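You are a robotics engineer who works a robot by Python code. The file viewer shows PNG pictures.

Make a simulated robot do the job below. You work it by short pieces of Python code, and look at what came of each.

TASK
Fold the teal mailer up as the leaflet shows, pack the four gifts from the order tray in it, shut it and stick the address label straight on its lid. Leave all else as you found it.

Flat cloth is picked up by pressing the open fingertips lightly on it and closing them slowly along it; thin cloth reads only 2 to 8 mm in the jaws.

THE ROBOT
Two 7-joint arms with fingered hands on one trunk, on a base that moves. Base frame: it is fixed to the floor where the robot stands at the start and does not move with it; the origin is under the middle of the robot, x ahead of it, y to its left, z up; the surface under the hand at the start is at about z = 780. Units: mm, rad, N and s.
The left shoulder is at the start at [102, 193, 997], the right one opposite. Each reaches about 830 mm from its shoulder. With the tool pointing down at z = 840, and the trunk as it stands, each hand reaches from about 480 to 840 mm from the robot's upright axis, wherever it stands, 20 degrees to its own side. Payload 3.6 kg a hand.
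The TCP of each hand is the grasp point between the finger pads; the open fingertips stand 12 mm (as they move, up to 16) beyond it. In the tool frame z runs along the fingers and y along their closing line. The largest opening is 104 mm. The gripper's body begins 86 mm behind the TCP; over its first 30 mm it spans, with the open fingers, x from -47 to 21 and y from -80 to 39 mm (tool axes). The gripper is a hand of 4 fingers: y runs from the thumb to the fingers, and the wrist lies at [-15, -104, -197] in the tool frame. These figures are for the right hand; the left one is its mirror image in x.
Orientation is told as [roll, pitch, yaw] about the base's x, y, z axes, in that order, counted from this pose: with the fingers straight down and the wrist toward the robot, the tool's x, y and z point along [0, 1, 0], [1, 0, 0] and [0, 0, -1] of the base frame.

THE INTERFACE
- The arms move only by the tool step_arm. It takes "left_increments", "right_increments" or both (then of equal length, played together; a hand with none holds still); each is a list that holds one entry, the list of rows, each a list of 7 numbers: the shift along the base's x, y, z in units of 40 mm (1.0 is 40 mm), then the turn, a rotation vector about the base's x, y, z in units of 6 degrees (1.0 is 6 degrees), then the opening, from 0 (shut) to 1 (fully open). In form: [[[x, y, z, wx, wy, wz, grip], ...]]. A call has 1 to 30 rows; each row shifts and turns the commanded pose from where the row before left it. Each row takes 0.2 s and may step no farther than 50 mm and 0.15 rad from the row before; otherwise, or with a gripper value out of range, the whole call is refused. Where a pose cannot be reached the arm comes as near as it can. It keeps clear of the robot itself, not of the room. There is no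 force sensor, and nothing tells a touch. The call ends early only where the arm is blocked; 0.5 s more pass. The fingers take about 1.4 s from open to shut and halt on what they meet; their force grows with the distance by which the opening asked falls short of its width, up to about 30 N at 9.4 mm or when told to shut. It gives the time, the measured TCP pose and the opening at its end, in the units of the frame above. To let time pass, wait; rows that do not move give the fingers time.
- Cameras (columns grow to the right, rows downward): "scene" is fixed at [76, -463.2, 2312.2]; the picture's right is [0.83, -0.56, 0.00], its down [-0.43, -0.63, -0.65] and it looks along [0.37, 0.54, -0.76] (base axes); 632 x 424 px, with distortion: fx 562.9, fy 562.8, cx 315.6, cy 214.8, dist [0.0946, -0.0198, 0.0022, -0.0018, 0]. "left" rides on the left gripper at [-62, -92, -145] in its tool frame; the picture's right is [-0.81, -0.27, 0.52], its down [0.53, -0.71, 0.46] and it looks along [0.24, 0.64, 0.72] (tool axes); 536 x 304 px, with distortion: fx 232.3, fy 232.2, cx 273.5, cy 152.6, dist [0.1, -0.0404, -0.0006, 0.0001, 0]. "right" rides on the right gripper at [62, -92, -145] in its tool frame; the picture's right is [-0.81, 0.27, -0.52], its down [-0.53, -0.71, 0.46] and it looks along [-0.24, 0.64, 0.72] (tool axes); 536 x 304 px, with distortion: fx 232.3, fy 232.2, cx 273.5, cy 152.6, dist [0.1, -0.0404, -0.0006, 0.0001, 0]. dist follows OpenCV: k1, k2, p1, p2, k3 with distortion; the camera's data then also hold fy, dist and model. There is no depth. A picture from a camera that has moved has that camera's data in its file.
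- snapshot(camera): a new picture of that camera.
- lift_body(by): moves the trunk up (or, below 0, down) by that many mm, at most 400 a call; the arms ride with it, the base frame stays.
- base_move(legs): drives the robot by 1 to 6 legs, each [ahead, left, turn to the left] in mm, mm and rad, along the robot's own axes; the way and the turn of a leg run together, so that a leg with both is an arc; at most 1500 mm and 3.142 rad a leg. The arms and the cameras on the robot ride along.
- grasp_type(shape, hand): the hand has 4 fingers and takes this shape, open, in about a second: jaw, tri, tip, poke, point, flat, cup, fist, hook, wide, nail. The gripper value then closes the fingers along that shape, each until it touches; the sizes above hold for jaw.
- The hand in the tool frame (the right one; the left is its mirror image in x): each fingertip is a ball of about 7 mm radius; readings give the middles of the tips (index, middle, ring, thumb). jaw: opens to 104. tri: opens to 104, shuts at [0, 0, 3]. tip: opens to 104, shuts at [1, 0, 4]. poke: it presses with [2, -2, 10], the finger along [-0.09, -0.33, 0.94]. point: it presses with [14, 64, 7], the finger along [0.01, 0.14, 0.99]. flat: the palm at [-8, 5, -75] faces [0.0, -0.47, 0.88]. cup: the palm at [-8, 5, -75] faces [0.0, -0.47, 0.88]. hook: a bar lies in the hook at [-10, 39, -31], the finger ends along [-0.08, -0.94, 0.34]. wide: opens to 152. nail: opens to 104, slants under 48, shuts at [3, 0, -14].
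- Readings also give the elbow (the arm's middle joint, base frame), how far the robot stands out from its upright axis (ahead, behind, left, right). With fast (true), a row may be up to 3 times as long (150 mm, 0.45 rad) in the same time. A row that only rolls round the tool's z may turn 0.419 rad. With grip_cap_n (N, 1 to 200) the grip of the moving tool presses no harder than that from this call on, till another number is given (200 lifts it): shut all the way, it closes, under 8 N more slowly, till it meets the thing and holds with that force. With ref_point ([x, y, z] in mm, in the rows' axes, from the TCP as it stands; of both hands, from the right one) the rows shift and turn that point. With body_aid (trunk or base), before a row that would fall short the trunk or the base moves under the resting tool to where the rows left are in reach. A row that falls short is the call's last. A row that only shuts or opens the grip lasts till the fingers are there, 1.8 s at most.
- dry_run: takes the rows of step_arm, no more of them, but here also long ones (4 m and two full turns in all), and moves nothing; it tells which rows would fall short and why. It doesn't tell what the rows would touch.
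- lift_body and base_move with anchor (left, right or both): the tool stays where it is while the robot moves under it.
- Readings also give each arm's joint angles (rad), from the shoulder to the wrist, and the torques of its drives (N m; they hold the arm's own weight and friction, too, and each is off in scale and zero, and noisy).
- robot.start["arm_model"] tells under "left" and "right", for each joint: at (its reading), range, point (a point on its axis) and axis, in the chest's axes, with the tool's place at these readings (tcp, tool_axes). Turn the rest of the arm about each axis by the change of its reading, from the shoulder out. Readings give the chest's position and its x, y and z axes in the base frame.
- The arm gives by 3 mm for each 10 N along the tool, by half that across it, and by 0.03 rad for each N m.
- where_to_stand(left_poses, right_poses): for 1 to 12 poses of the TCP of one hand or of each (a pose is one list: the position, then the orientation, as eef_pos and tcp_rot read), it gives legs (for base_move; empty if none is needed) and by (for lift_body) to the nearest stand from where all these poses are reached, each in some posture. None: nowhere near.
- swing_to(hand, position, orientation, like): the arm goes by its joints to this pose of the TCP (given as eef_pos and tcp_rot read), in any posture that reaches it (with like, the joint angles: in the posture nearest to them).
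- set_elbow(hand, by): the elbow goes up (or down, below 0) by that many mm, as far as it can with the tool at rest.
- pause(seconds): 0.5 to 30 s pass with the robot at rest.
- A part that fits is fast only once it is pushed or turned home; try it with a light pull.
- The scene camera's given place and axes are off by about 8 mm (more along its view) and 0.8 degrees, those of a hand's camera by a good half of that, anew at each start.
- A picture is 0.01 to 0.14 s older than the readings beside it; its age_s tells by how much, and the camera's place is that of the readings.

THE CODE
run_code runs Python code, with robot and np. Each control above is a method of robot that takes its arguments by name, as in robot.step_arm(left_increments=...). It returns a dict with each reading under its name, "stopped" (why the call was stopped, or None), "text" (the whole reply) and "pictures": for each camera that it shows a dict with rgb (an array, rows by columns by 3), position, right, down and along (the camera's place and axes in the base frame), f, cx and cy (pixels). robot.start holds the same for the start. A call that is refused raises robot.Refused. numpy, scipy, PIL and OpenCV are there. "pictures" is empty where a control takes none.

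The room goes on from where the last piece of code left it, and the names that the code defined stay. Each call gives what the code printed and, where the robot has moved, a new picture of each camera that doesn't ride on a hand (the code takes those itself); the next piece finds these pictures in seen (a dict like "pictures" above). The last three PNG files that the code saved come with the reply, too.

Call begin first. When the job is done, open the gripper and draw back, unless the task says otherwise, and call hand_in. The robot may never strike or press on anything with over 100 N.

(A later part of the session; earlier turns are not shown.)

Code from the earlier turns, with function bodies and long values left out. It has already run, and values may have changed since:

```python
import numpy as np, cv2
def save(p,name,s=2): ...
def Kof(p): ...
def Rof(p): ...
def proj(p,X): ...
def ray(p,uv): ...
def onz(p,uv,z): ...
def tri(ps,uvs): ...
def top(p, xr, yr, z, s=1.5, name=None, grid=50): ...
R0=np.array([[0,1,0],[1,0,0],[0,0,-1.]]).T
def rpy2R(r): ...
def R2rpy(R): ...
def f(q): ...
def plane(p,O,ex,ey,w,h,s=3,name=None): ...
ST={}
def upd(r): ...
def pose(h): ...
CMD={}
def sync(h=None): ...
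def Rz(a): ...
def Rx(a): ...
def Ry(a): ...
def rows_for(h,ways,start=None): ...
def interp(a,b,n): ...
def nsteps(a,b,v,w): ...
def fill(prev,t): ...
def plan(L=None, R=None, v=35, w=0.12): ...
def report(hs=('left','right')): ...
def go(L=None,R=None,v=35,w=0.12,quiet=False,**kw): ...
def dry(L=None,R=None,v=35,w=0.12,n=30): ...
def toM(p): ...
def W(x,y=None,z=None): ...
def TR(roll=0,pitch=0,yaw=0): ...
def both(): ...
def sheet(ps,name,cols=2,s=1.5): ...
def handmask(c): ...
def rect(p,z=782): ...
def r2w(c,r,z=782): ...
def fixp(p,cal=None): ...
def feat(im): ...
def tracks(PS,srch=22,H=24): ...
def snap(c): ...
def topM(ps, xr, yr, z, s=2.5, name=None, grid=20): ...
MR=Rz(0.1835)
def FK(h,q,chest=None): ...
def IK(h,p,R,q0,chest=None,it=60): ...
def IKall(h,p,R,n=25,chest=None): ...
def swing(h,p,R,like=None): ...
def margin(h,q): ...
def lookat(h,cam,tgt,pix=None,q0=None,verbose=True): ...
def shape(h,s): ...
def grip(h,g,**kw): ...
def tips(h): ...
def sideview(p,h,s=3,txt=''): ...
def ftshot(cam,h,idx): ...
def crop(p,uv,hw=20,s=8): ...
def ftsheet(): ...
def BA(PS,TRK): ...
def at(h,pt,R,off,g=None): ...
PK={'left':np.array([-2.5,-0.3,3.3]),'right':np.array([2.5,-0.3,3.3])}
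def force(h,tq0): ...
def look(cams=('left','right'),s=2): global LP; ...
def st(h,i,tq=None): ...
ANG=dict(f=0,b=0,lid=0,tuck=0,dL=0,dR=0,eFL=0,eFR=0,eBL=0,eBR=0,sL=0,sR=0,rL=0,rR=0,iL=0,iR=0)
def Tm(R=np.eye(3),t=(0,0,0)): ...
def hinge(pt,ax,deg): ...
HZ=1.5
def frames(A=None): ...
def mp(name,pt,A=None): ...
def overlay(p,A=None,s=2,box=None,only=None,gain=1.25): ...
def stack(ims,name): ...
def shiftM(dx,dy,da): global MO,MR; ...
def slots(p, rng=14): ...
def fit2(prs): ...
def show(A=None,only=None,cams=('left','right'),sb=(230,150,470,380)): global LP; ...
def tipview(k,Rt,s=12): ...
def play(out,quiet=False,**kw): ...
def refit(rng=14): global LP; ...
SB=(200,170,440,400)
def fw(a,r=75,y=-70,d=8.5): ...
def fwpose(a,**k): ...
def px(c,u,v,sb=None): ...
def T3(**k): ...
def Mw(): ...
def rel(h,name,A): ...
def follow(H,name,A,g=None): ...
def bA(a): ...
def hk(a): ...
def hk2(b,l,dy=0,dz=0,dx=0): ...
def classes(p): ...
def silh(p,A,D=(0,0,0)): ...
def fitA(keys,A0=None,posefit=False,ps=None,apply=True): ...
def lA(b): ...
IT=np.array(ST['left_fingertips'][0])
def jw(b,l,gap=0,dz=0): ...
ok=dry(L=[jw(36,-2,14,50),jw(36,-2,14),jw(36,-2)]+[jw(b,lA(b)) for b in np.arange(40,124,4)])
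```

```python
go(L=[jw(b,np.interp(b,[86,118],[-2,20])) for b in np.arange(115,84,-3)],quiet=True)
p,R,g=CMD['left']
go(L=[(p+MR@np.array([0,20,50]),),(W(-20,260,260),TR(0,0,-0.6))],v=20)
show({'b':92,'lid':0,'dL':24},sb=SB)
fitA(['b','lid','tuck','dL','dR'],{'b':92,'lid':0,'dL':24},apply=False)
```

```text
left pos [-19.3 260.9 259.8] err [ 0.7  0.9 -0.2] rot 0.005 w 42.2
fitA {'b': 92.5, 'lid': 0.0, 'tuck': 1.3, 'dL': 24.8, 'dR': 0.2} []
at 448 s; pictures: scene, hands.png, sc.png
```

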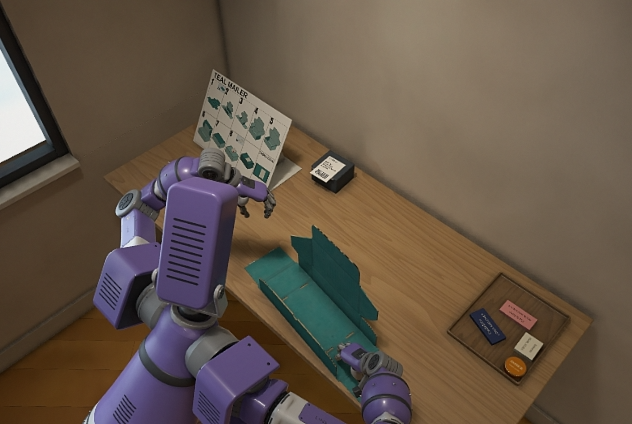

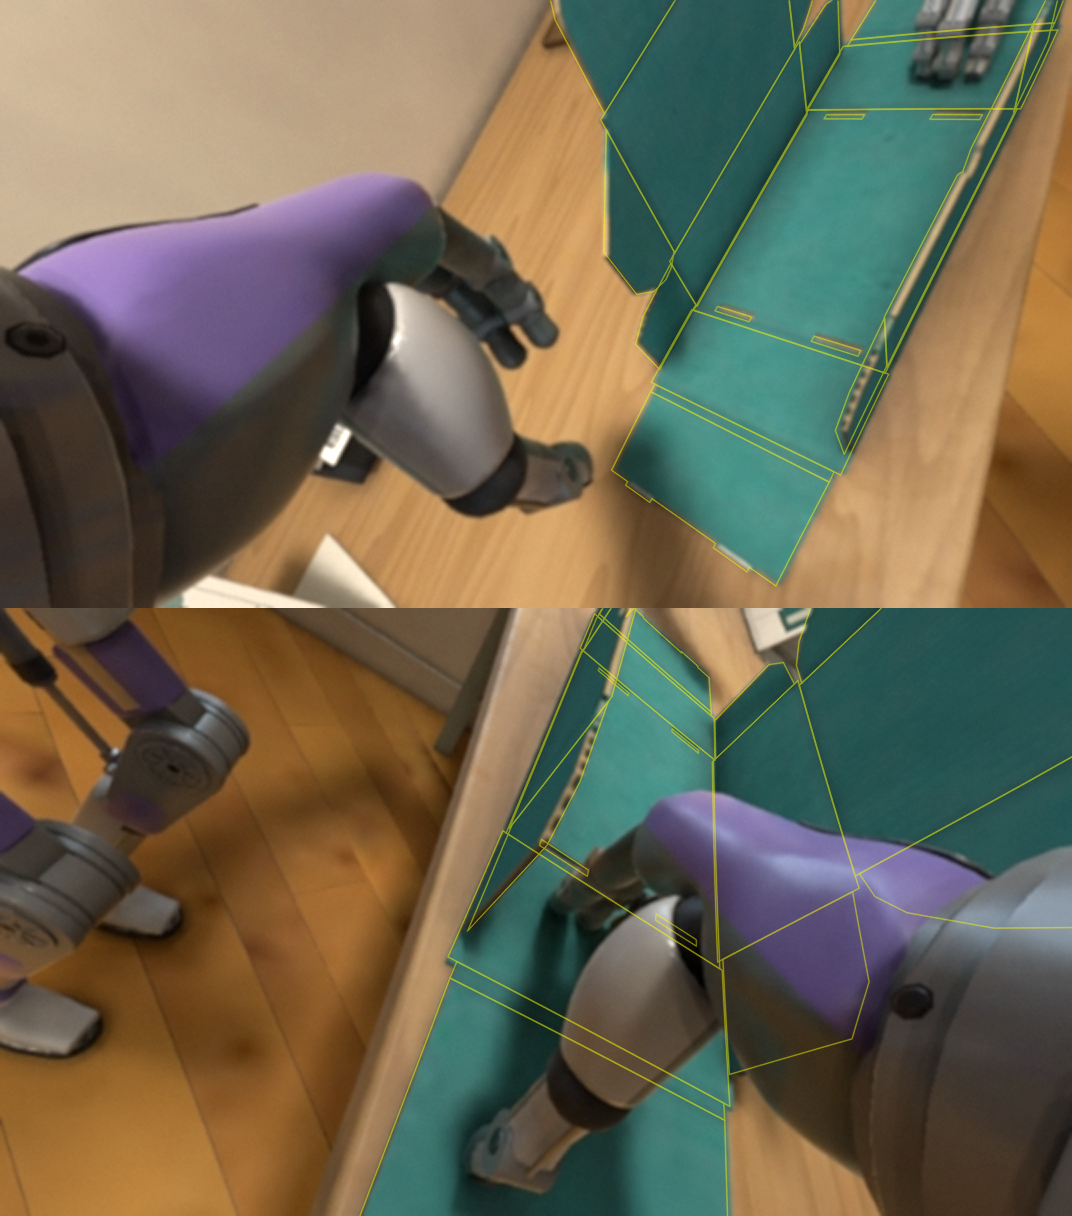

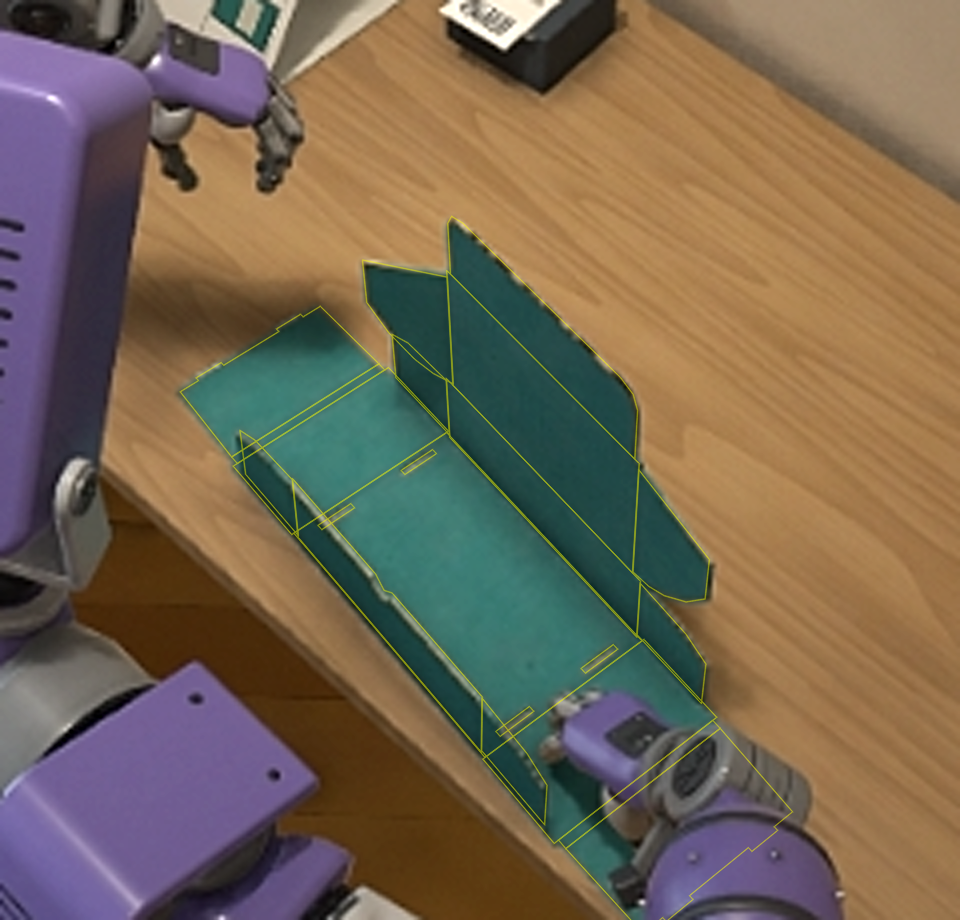

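```python
ANG.update(b=92.5,lid=0,dL=24.8,tuck=0)
IT=np.array(ST['left_fingertips'][1])
def bk(b,r=68,y=45,d=8.2): return at('left',mp('b',(76+r,y,HZ+d),{'b':b}),TR(),IT)
L=[(W(-10,120,230),TR()),at('left',(35,45,130),TR(),IT),at('left',(35,45,70),TR(),IT)]
if dry(L=L+[bk(b) for b in np.arange(85,57,-3)]):
    go(L=L,v=25,quiet=True)
    go(L=[bk(b) for b in np.r_[np.arange(100,60,-3),59]],v=8)
    LP={c:snap(c) for c in ('left','right','scene')}; fitA(['b','lid'],{'b':59,'lid':-3},apply=False)
    go(L=[bk(b) for b in np.arange(62,104,4)]+[at('left',(35,45,70),TR(),IT),at('left',(20,60,140),TR(),IT),(W(-20,260,260),TR(0,0,-0.6))],v=25)
    show({'b':88},sb=SB); fitA(['b','lid','dL'],{'b':88},apply=False)
```

```text
DRY(22 rows): every row is in reach
left pos [78.5 36.6 67.6] err [ 2.2  2.  -0.7] rot 0.001 w 42.2
fitA {'b': 54.4, 'lid': -0.6} []
left pos [-19.9 260.9 260.9] err [0.1 0.9 0.9] rot 0.006 w 41.9
fitA {'b': 57.0, 'lid': -1.0, 'dL': 22.6} []
at 470 s; pictures: scene, hands.png, sc.png
```

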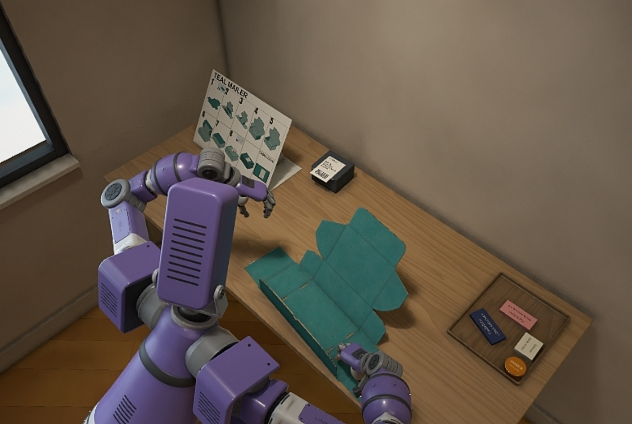

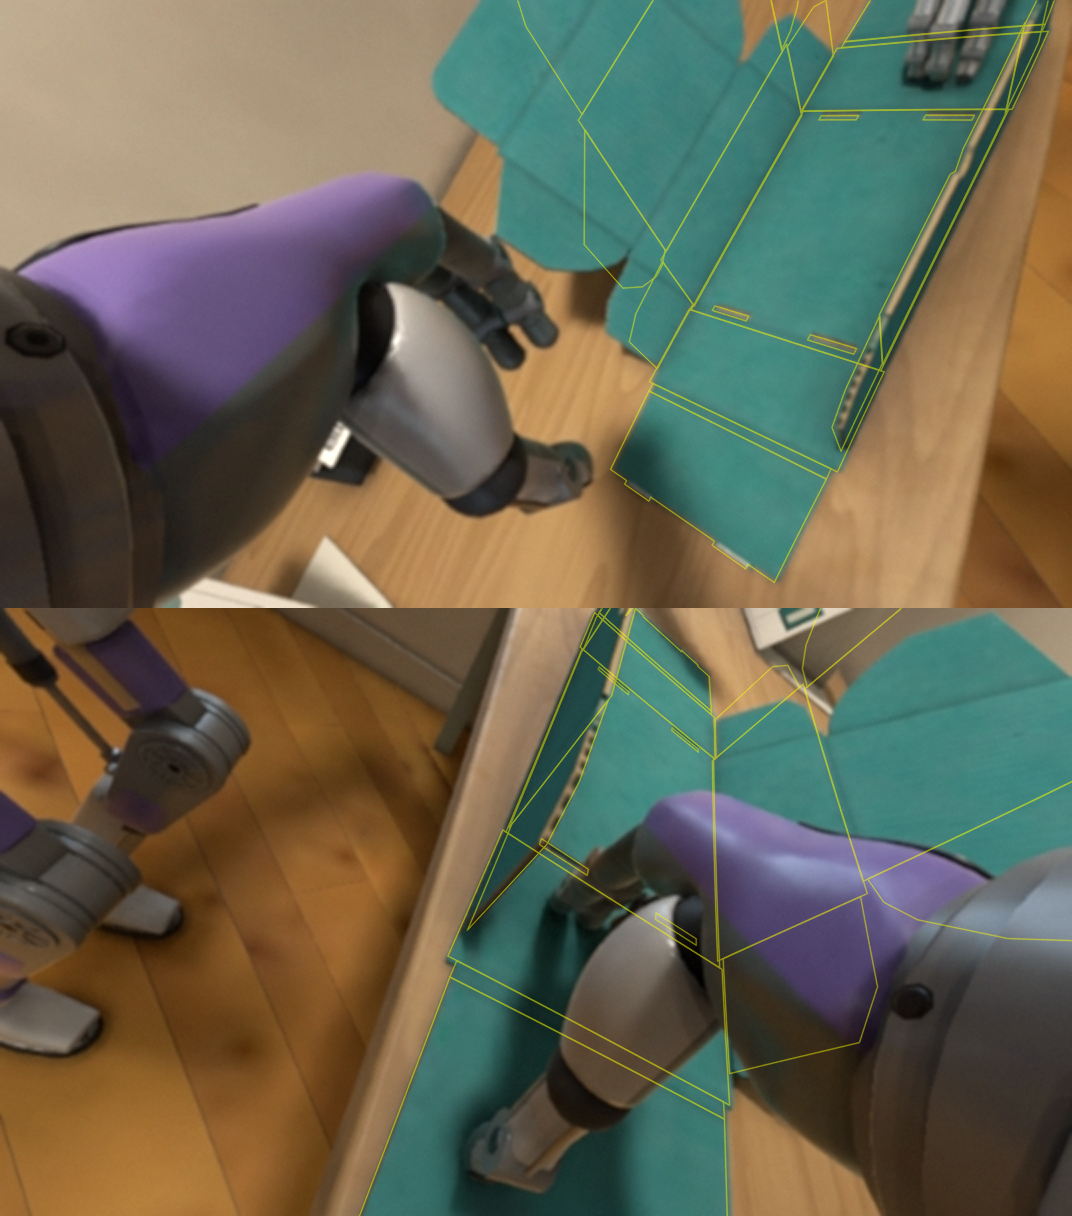

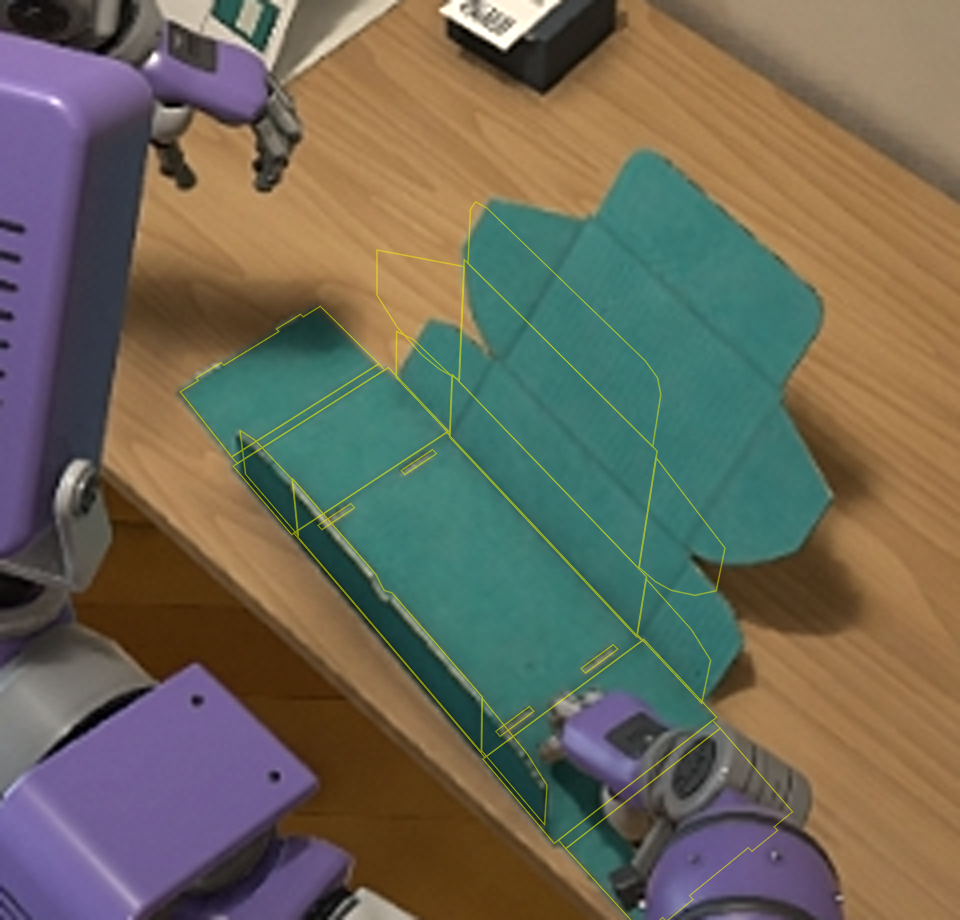

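```python
IT=np.array(ST['left_fingertips'][0])
def lA(b): return np.interp(b,[57,85,90,120],[-2,16,17,20])
go(L=[jw(57,-1.5,16,60)],v=25,quiet=True); go(L=[jw(57,-1.5,16),jw(57,-1.5,1)],v=8,quiet=True)
go(L=[jw(b,lA(b)) for b in np.arange(58,115,2)])
go(L=[jw(b,np.interp(b,[82,114],[-2,19])) for b in np.arange(111,80,-3)],quiet=True)
p,R,g=CMD['left']
go(L=[(p+MR@np.array([0,20,50]),),(W(-20,260,260),TR(0,0,-0.6))],v=20,quiet=True)
show({'b':88},sb=SB); fitA(['b','lid','dL'],{'b':88})
```

```text
left pos [-54.3 152.8 166.8] err [0.6 0.3 1.1] rot 0.005 w 41.7
fitA {'b': 84.0, 'lid': 1.4, 'dL': 26.0} []
at 493 s; pictures: scene, hands.png, sc.png
```

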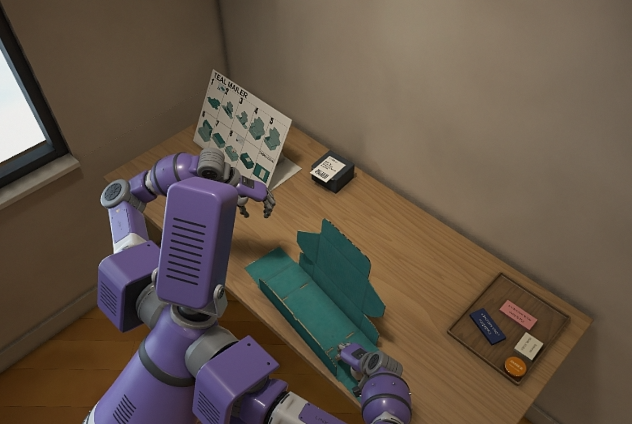

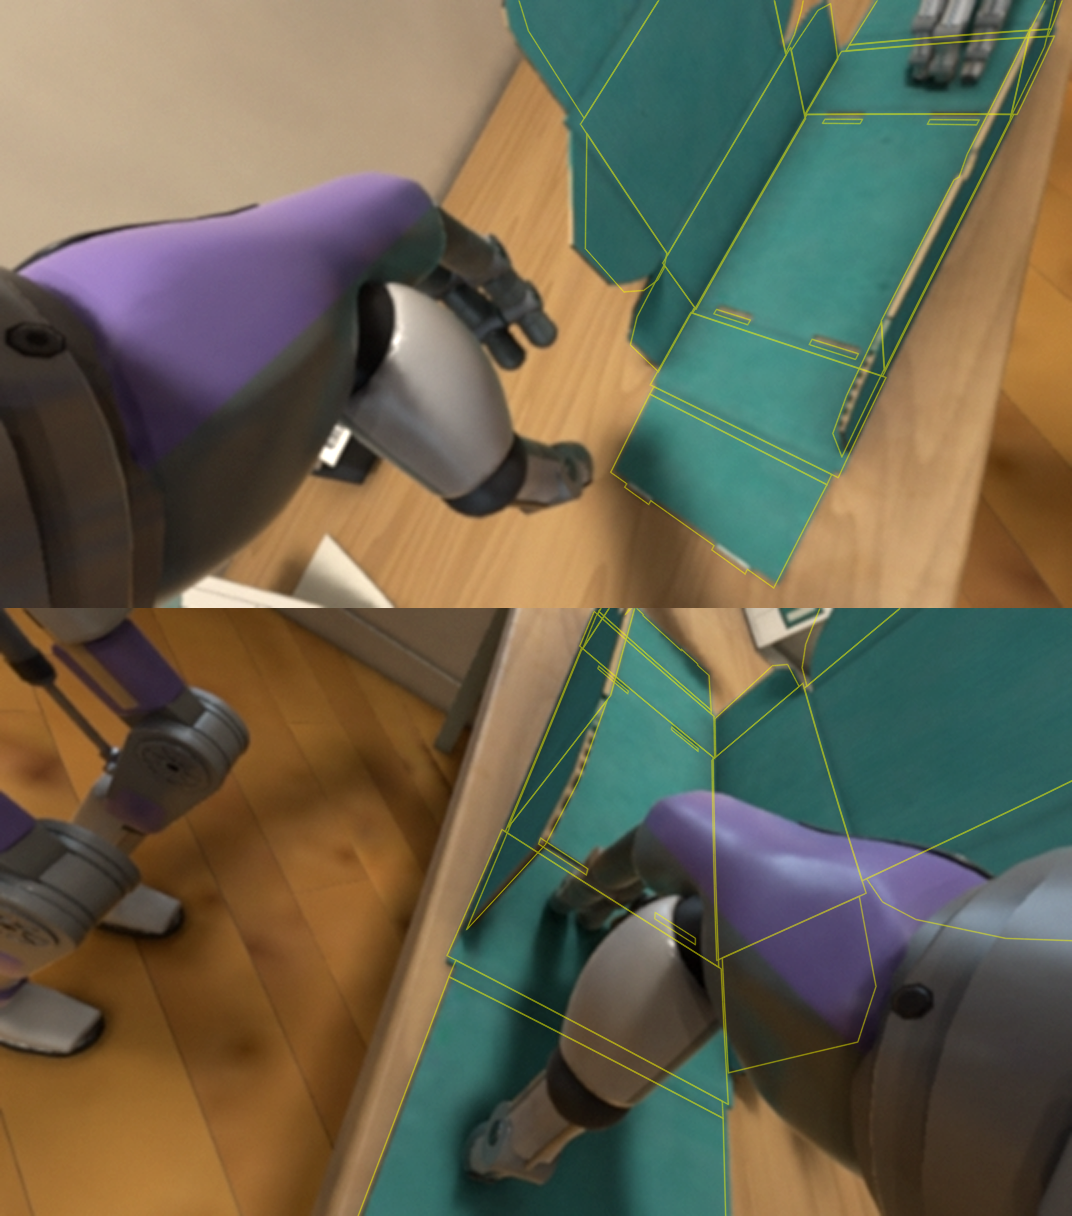

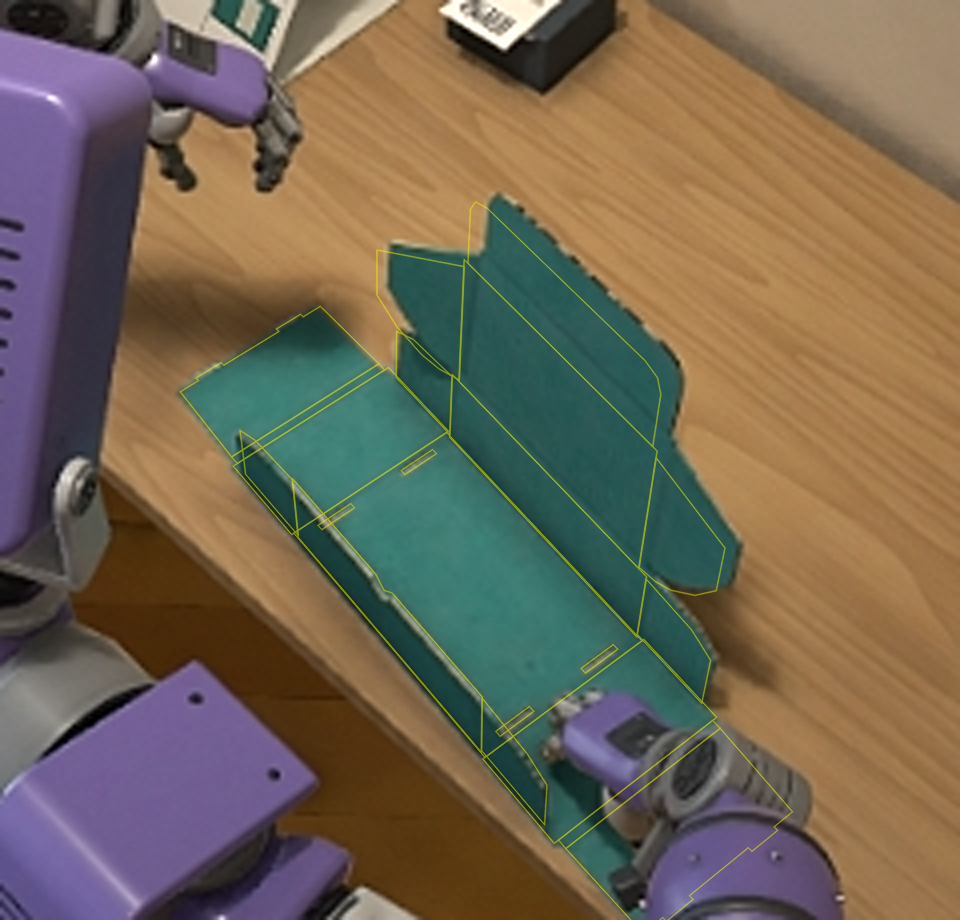

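```python
FT_=np.array(ST['left_fingertips']); MID=(FT_[0]+FT_[3])/2
def wr(phi,slack=0,dz=0):
    pt=mp('dL',(263,106.5+40,HZ),{'dL':phi})+[0,0,dz]
    return at('left',pt,MR@Rz(np.radians(phi-66+slack))@R0,MID)
L=[wr(26,10,60),wr(26,10,0)]
if dry(L=L+[wr(p) for p in np.arange(26,-13,-4)]):
    go(L=L[0],v=25,quiet=True); go(L=L[1],v=10,quiet=True)
    go(L=[wr(p) for p in np.arange(26,-13,-3)])
    show({'dL':-10},sb=SB)
```

```text
DRY(18 rows): every row is in reach
left pos [103.  148.6 191.9] err [0. 2. 1.] rot 0.011 w 40.5
at 505 s; pictures: scene, hands.png, sc.png
```

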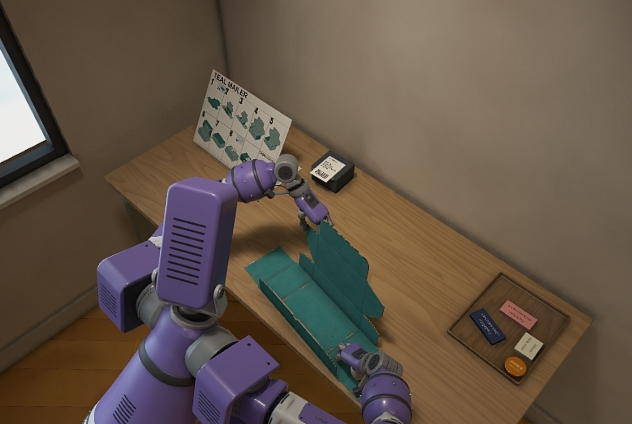

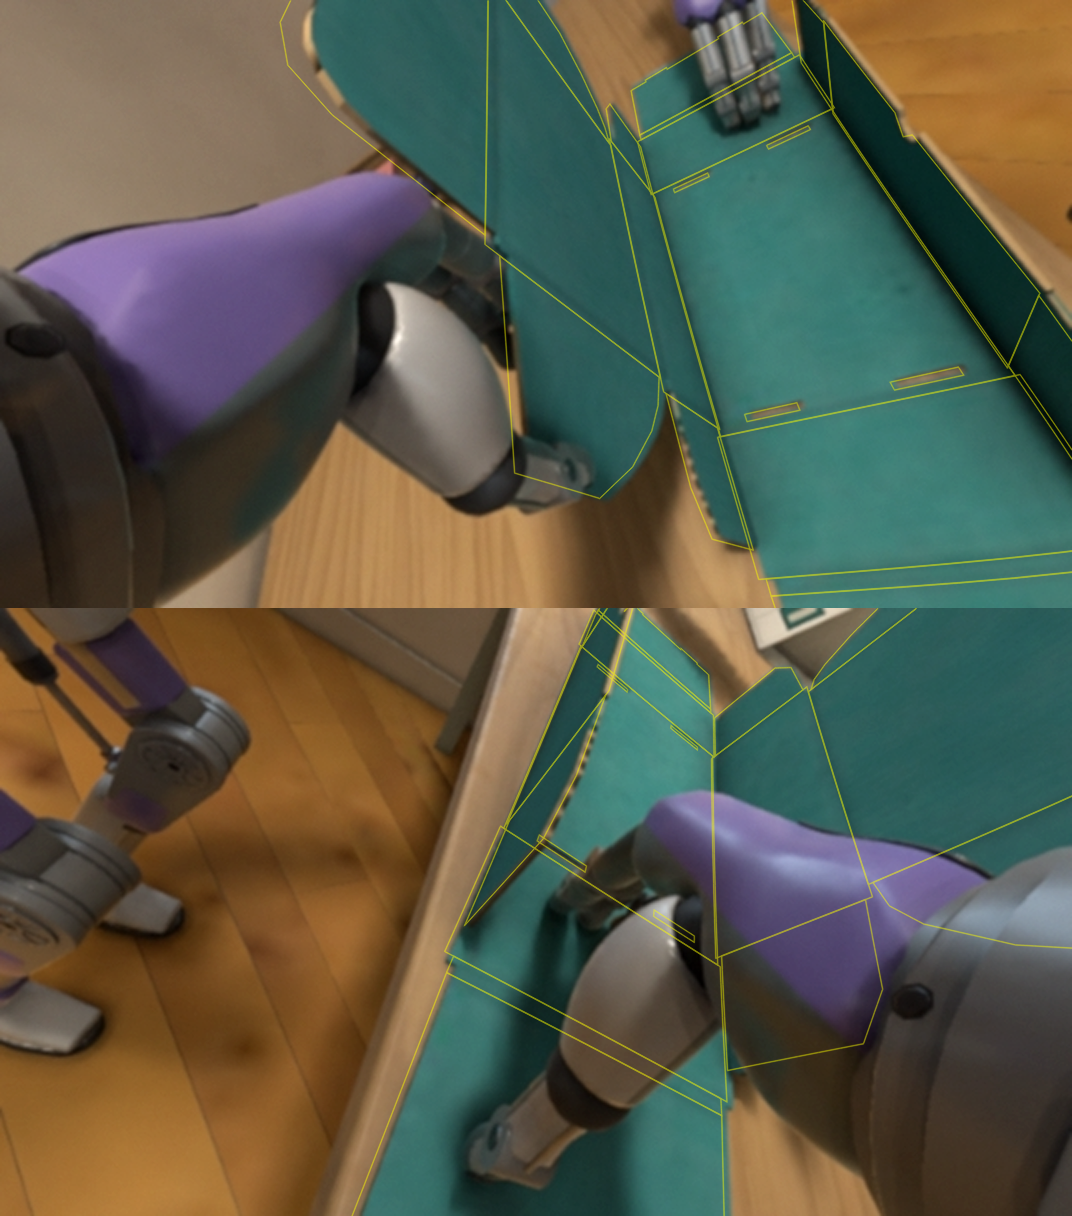

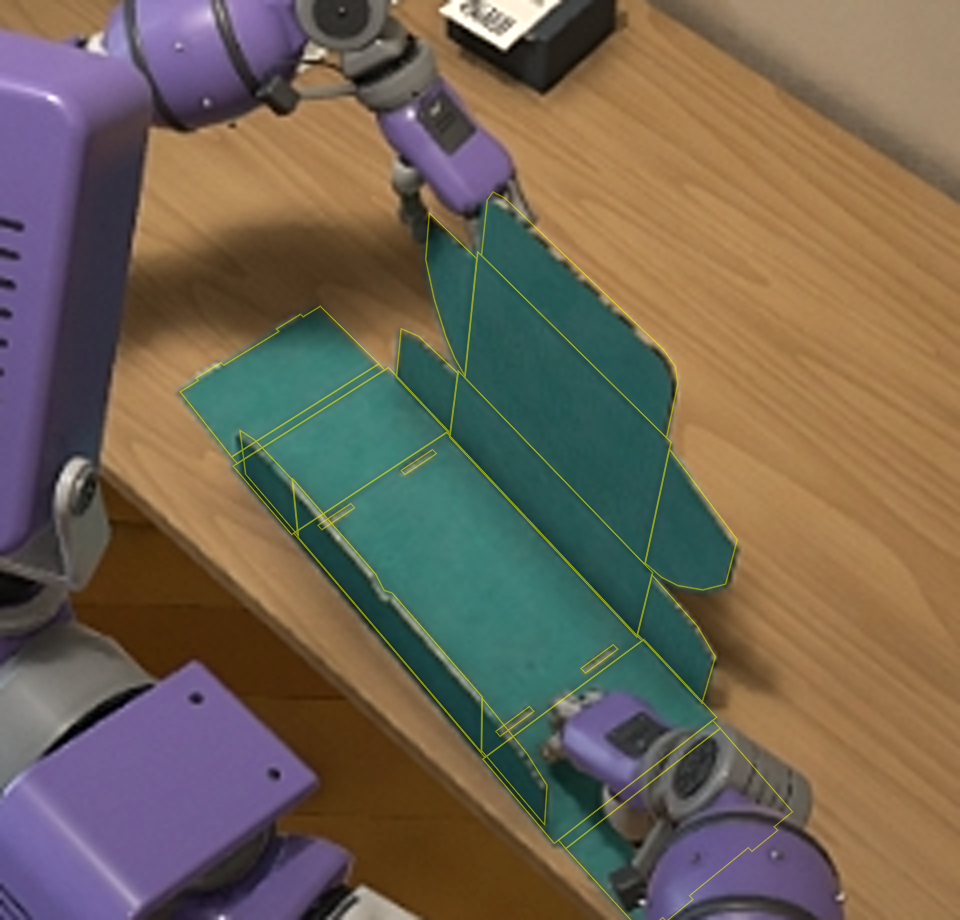

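```python
go(L=[wr(-6,6),wr(-3,14),wr(-3,14,60)],v=12,quiet=True)
LP={c:snap(c) for c in ('left','right','scene')}; fitA(['b','lid','dL'],{'dL':-2})
def jw(b,l,gap=0,dz=0):
    t=b+l; A={'b':b,'lid':l}; h=np.interp(l,[-2,15],[0,2.5])
    R=MR@Rz(-np.interp(t,[80,130],[0.3,0.85]))@R0
    E=mp('lid',(277.4,126,h-8),A)
    return at('left',E+[gap,0,dz],R,IT)
b0=ANG['b']+ANG['lid']
go(L=[jw(b0,0,12,70),jw(b0,0,12),jw(b0,0,0)],v=15,quiet=True)
go(L=[jw(b,np.interp(b,[b0,116],[0,19.5])) for b in np.r_[np.arange(b0+2,115,2),116.5]])
LP={c:snap(c) for c in ('left','right','scene')}; fitA(['b','lid'],{'b':119,'lid':15,'dL':5},apply=False)
go(L=[jw(b,np.interp(b,[84,116],[-2,19])) for b in np.arange(113,82,-3)],quiet=True)
p,R,g=CMD['left']
go(L=[(p+MR@np.array([0,20,50]),),(W(-20,260,260),TR(0,0,-0.6))],v=20,quiet=True)
show({'b':88},sb=SB); fitA(['b','lid','dL'],{'b':88})
```

```text
fitA {'b': 84.2, 'lid': 1.9, 'dL': -2.4} []
left pos [-55.1 153.3 168.4] err [-0.4  2.4  0.5] rot 0.008 w 42.3
fitA {'b': 122.4, 'lid': 7.6} []
fitA {'b': 90.6, 'lid': 1.3, 'dL': 1.4} []
at 532 s; pictures: scene, hands.png, sc.png
```

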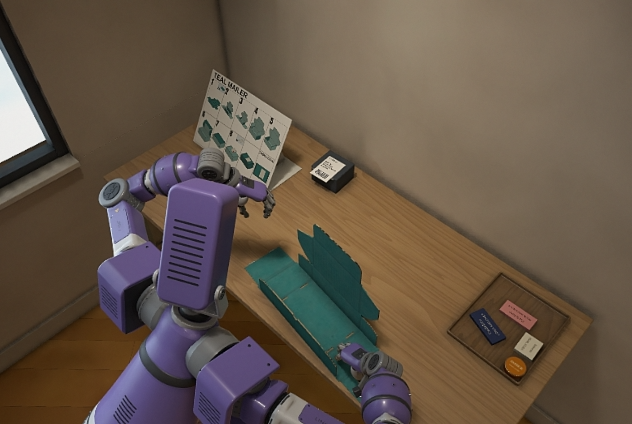

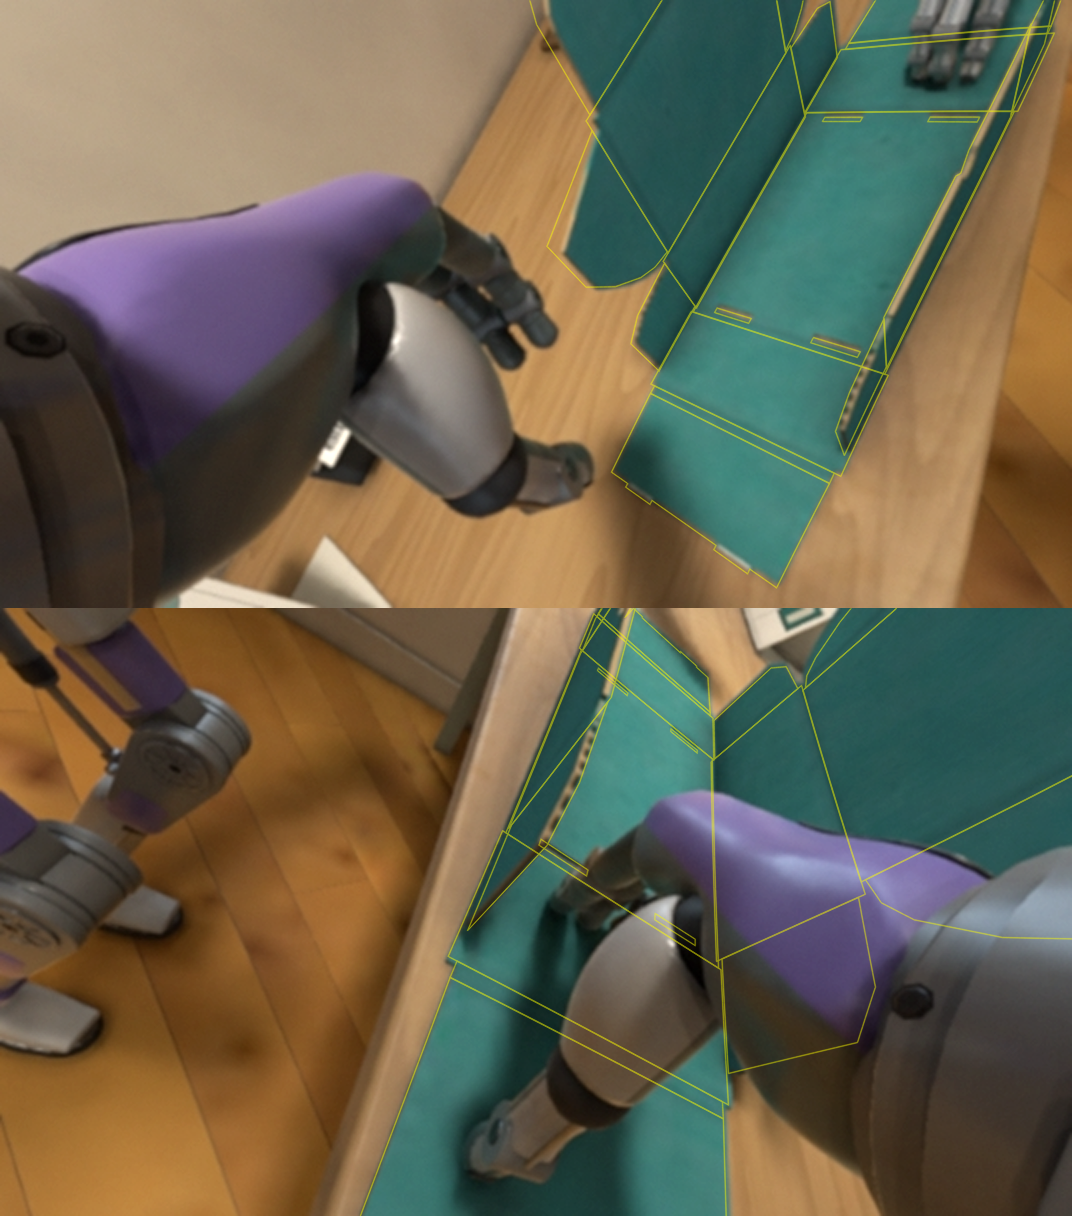

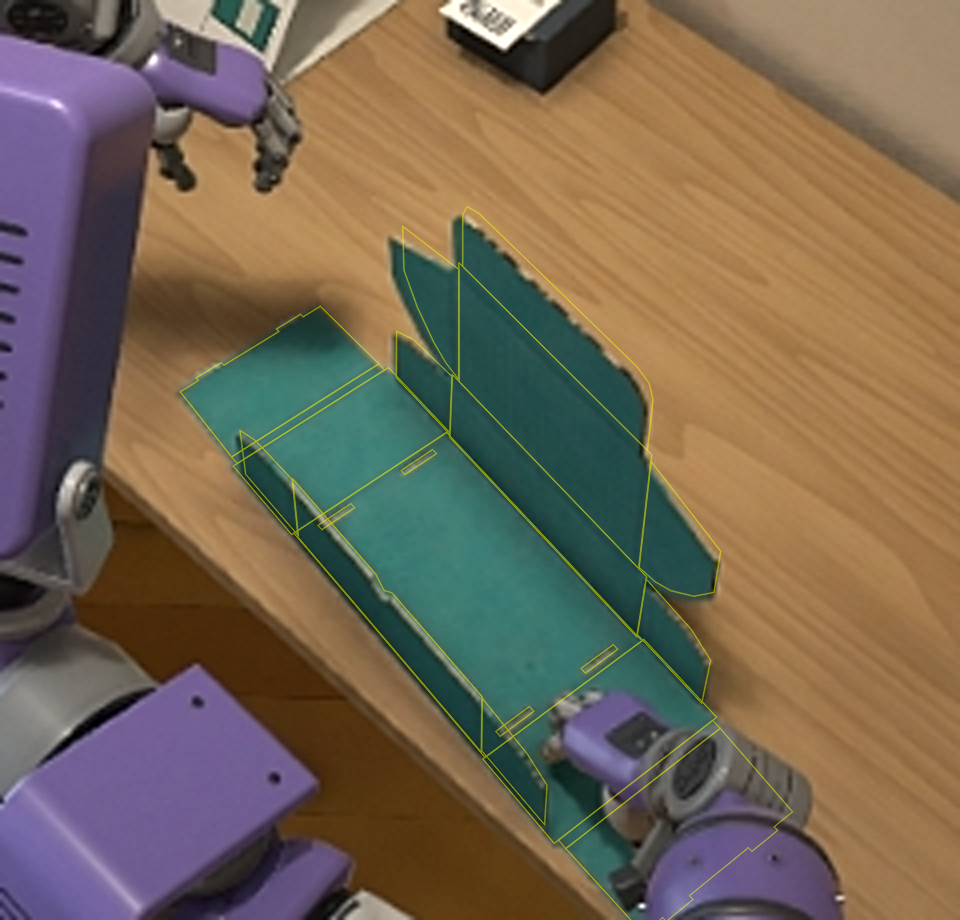

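```python
shape('left','poke'); upd(robot.pause(seconds=0.5)); print(ST['left_fingertips'])
def SG(h): return 1 if h=='left' else -1
def ear(h,w,phi,r=58,z=58,d=10,dz=0):
    s=SG(h); t=np.radians(phi); k=1 if w=='B' else -1
    pt=np.array([k*(76-r*np.sin(t)+d*np.cos(t)), s*(115+r*np.cos(t)+d*np.sin(t)), z+dz])
    R=TR(0,-0.75,-s*np.interp(phi,[0,60,120],[1.35,1.3,1.1])) if w=='B' else TR(0,-0.45,-s*1.4)
    return at(h,pt,R,PK[h])
L=[at('left',(60,250,120),TR(0,-0.75,-1.35),PK['left']),at('left',(92,215,60),TR(0,-0.75,-1.35),PK['left']),ear('left','B',-6)]
if dry(L=L+[ear('left','B',p) for p in np.arange(0,118,6)]):
    go(L=L[:2],v=30,quiet=True); go(L=L[2],v=10,quiet=True)
    go(L=[ear('left','B',p) for p in np.arange(0,61,5)])
    show({'eBL':58},sb=SB)
```

```text
[[-3.3, 0.2, 2.8], [7.9, -3.2, -46.3], [25.8, -6.9, -56.4], [-6.1, -3.2, -40.6]]
DRY(30 rows): every row is in reach
left pos [ 32.5 158.3  62. ] err [-0.1  3.   1.4] rot 0.007 w 0.1
at 549 s; pictures: scene, hands.png, sc.png
```

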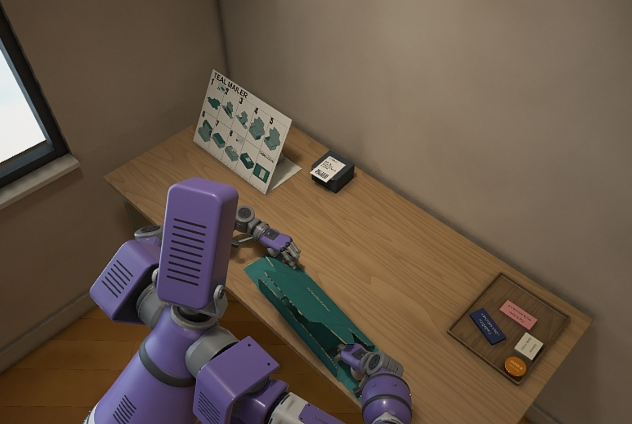

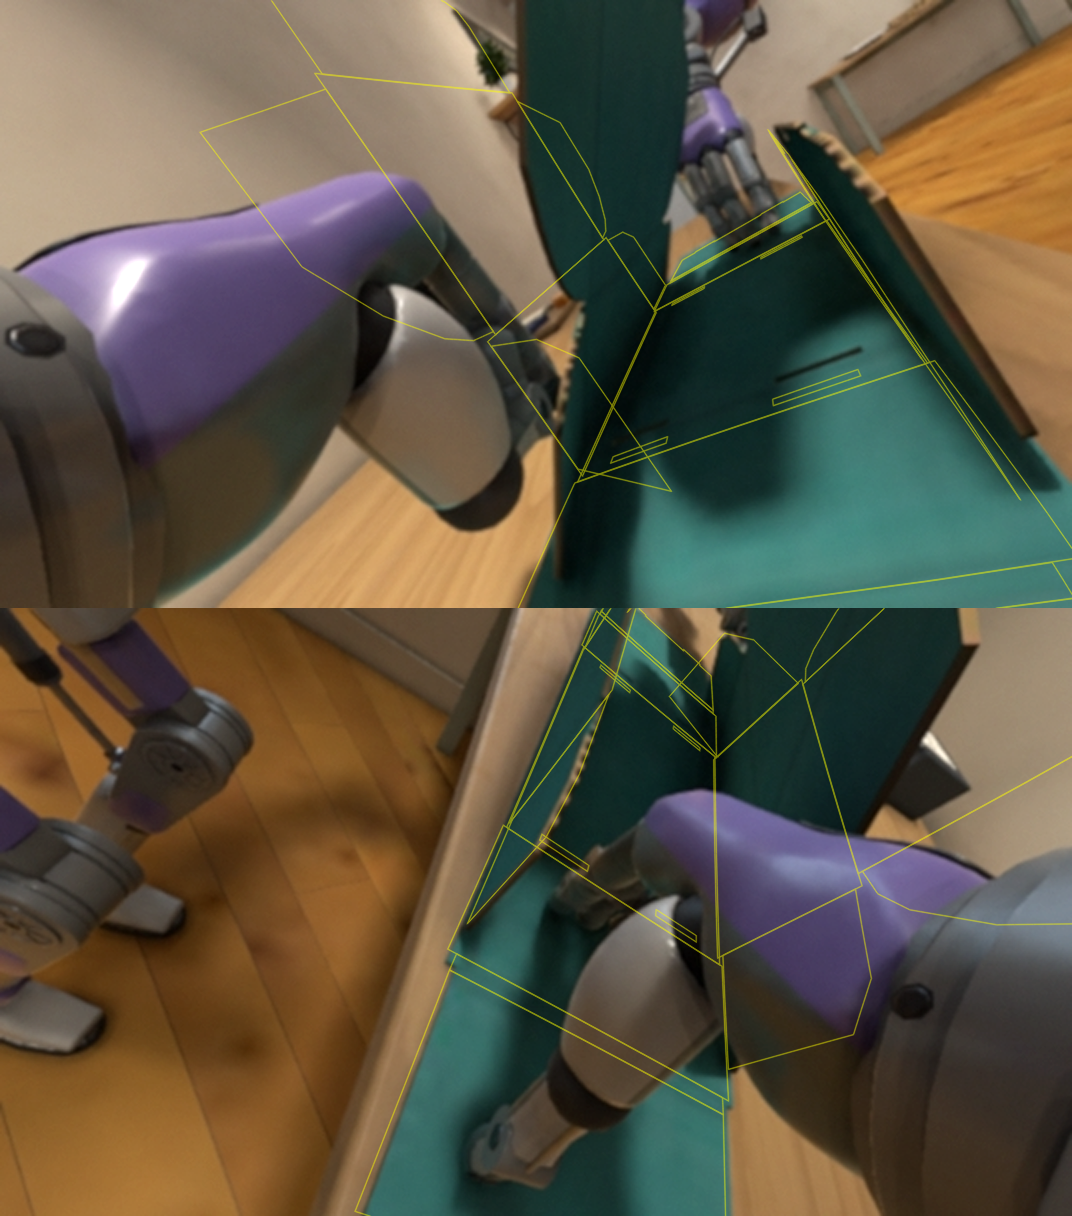

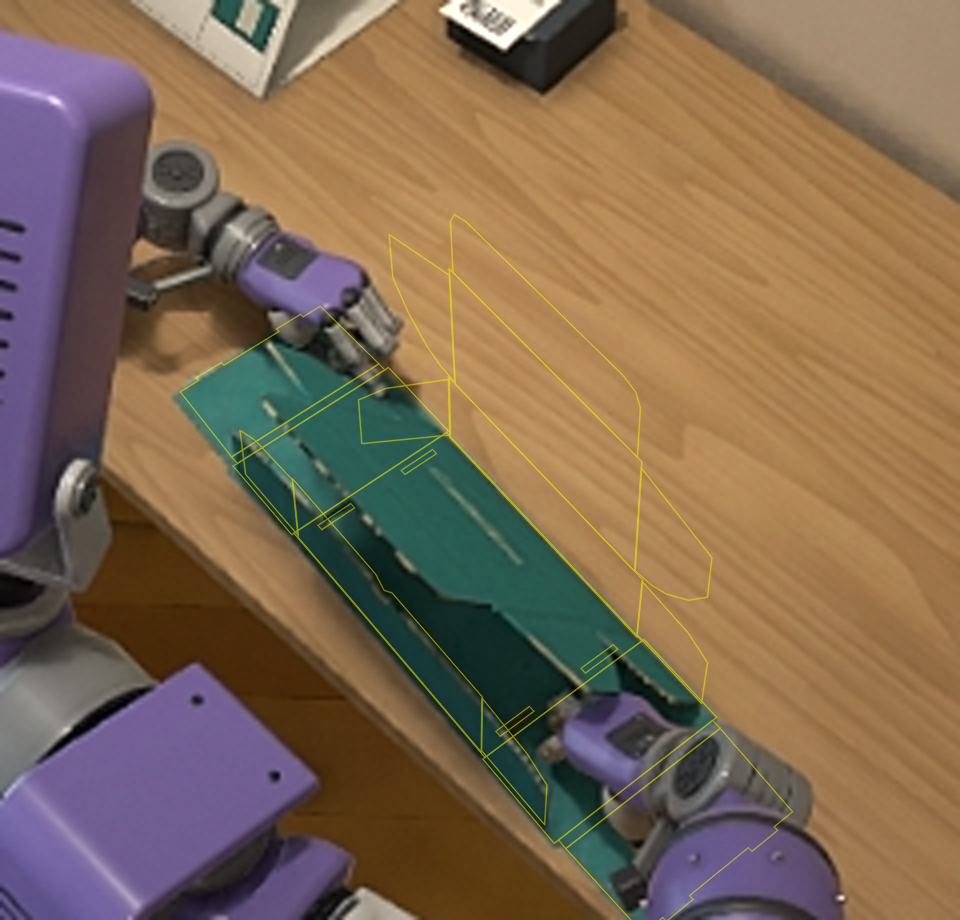

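```python
fitA(['b','lid','eBL','dL'],{'b':122,'lid':5,'eBL':20},apply=False)
go(L=[ear('left','B',p) for p in np.arange(55,-11,-5)],quiet=True)
go(L=[at('left',(94,215,60),TR(0,-0.75,-1.35),PK['left']),at('left',(20,250,170),TR(0,-0.3,-0.9),PK['left'])],v=20)
show(sb=SB); fitA(['b','lid','eBL','dL'],apply=False)
```

```text
fitA {'b': 122.8, 'lid': 3.8, 'eBL': 9.8, 'dL': 8.6} []
left pos [ 21.4 253.5 172.9] err [-0.1  1.4 -0.3] rot 0.008 w 0.1
fitA {'b': 102.9, 'lid': 2.6, 'eBL': 9.0, 'dL': 5.6} []
at 560 s; pictures: scene, hands.png, sc.png
```

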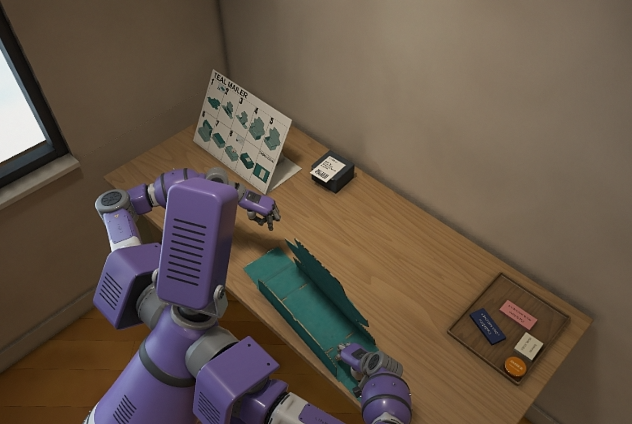

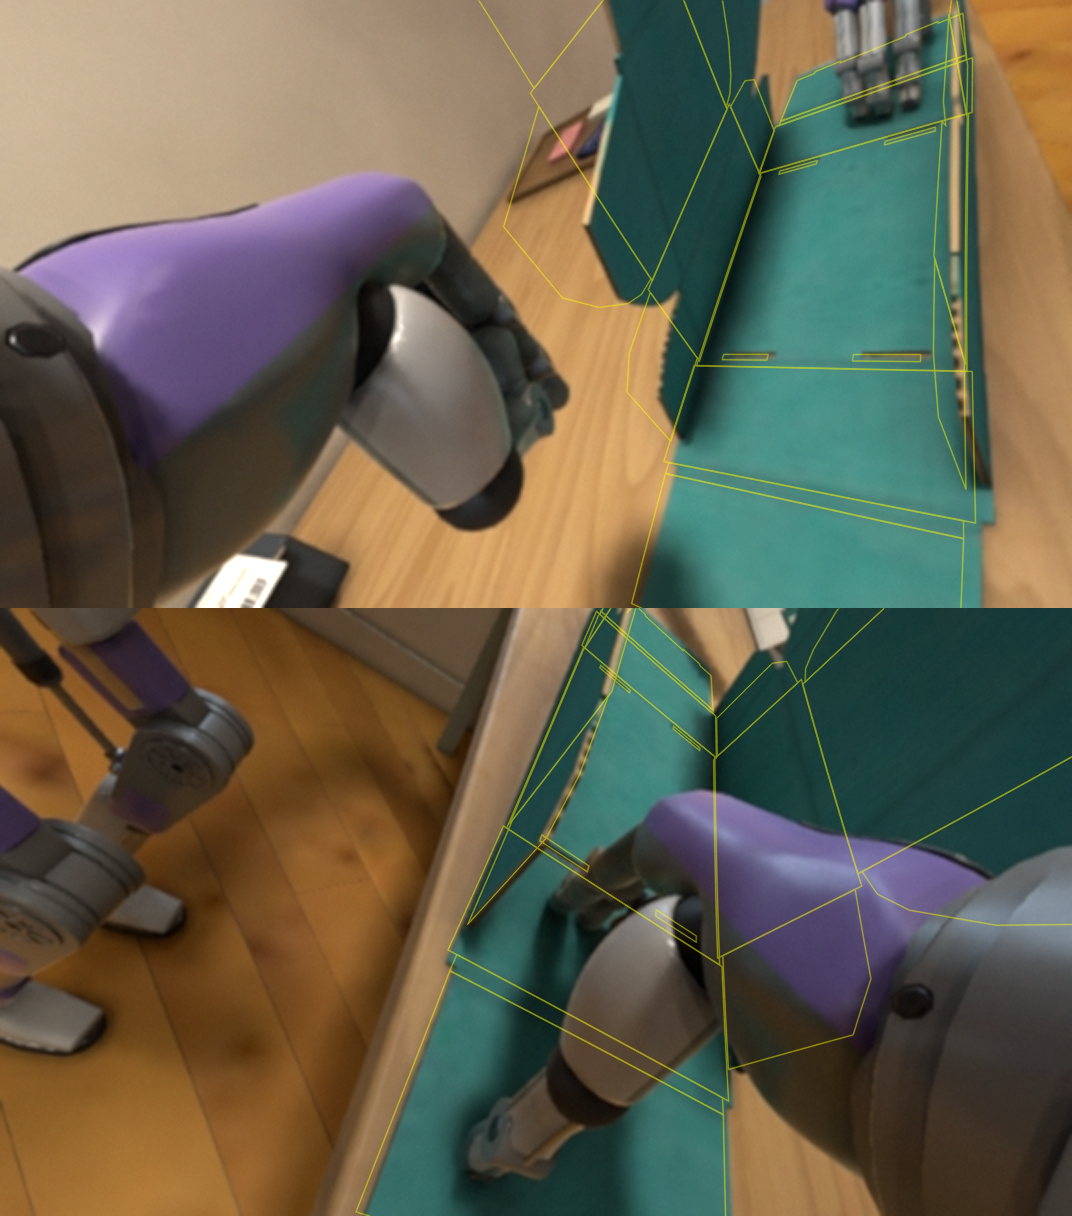

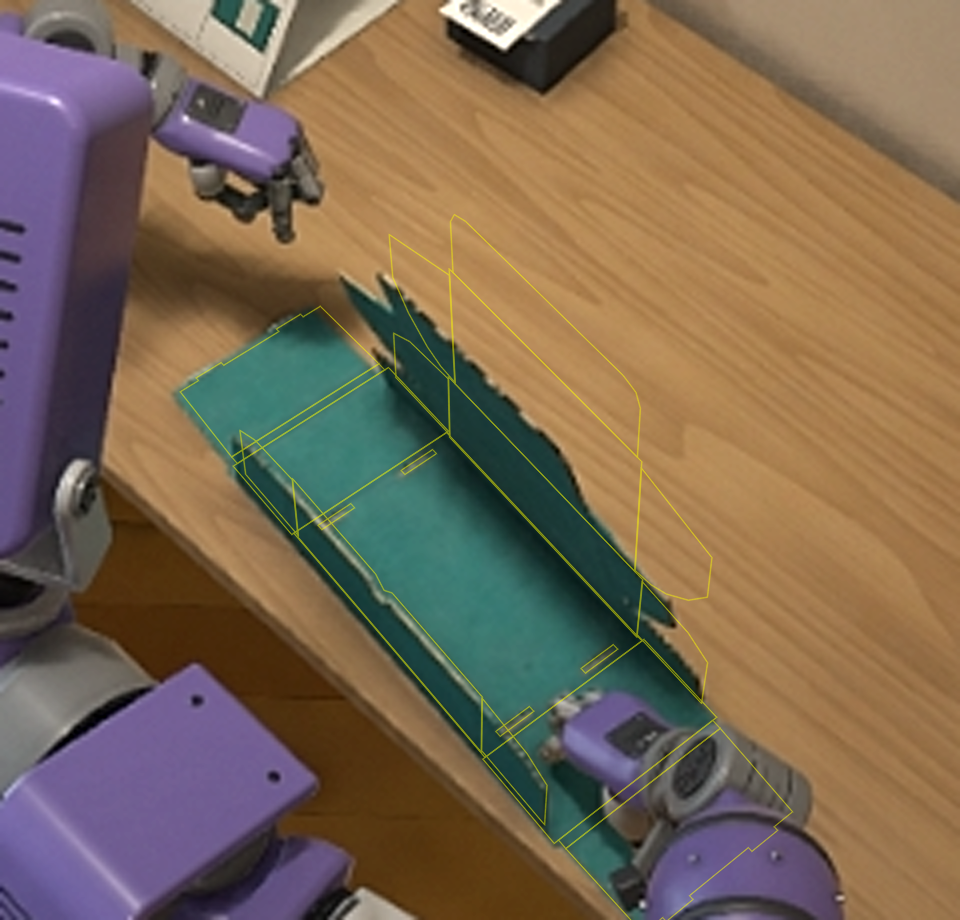

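```python
fitA(['b','lid','eBL','dL'],{'b':102,'lid':2.6,'eBL':9},posefit=True)
RP=TR(0,-1.1,-0.3)
def lp(b,l=None): return at('left',mp('lid',(275,80,HZ+8.5),{'b':b,'lid':ANG['lid'] if l is None else l}),RP,PK['left'])
L=[at('left',(-40,130,195),RP,PK['left']),lp(112)]
if dry(L=L+[lp(b) for b in np.arange(108,85,-3)]):
    go(L=L,v=25,quiet=True); go(L=[lp(b) for b in np.arange(110,86,-1.5)],quiet=True)
    go(L=[lp(95),at('left',(-10,130,195),RP,PK['left']),at('left',(-10,250,200),TR(0,-0.3,-0.9),PK['left'])],v=20)
    show(sb=SB); fitA(['b','lid','eBL','dL'],{'b':88})
```

```text
fitA {'b': 102.6, 'lid': 2.4, 'eBL': 5.3, 'dL': 2.8} [-2.29  1.14  0.02]
M: [576.66 278.62 781.  ] 0.08999800945378443
DRY(19 rows): left hand would fall short: row 7, 8, 9 (row 7: joint 4 at its end (1 is at the shoulder); short by 15.0 mm and 0.105 rad; another posture of the arm reaches the last pose; with body_aid the robot looks for a place from which the rows are in reach)
at 562 s; pictures: scene
```

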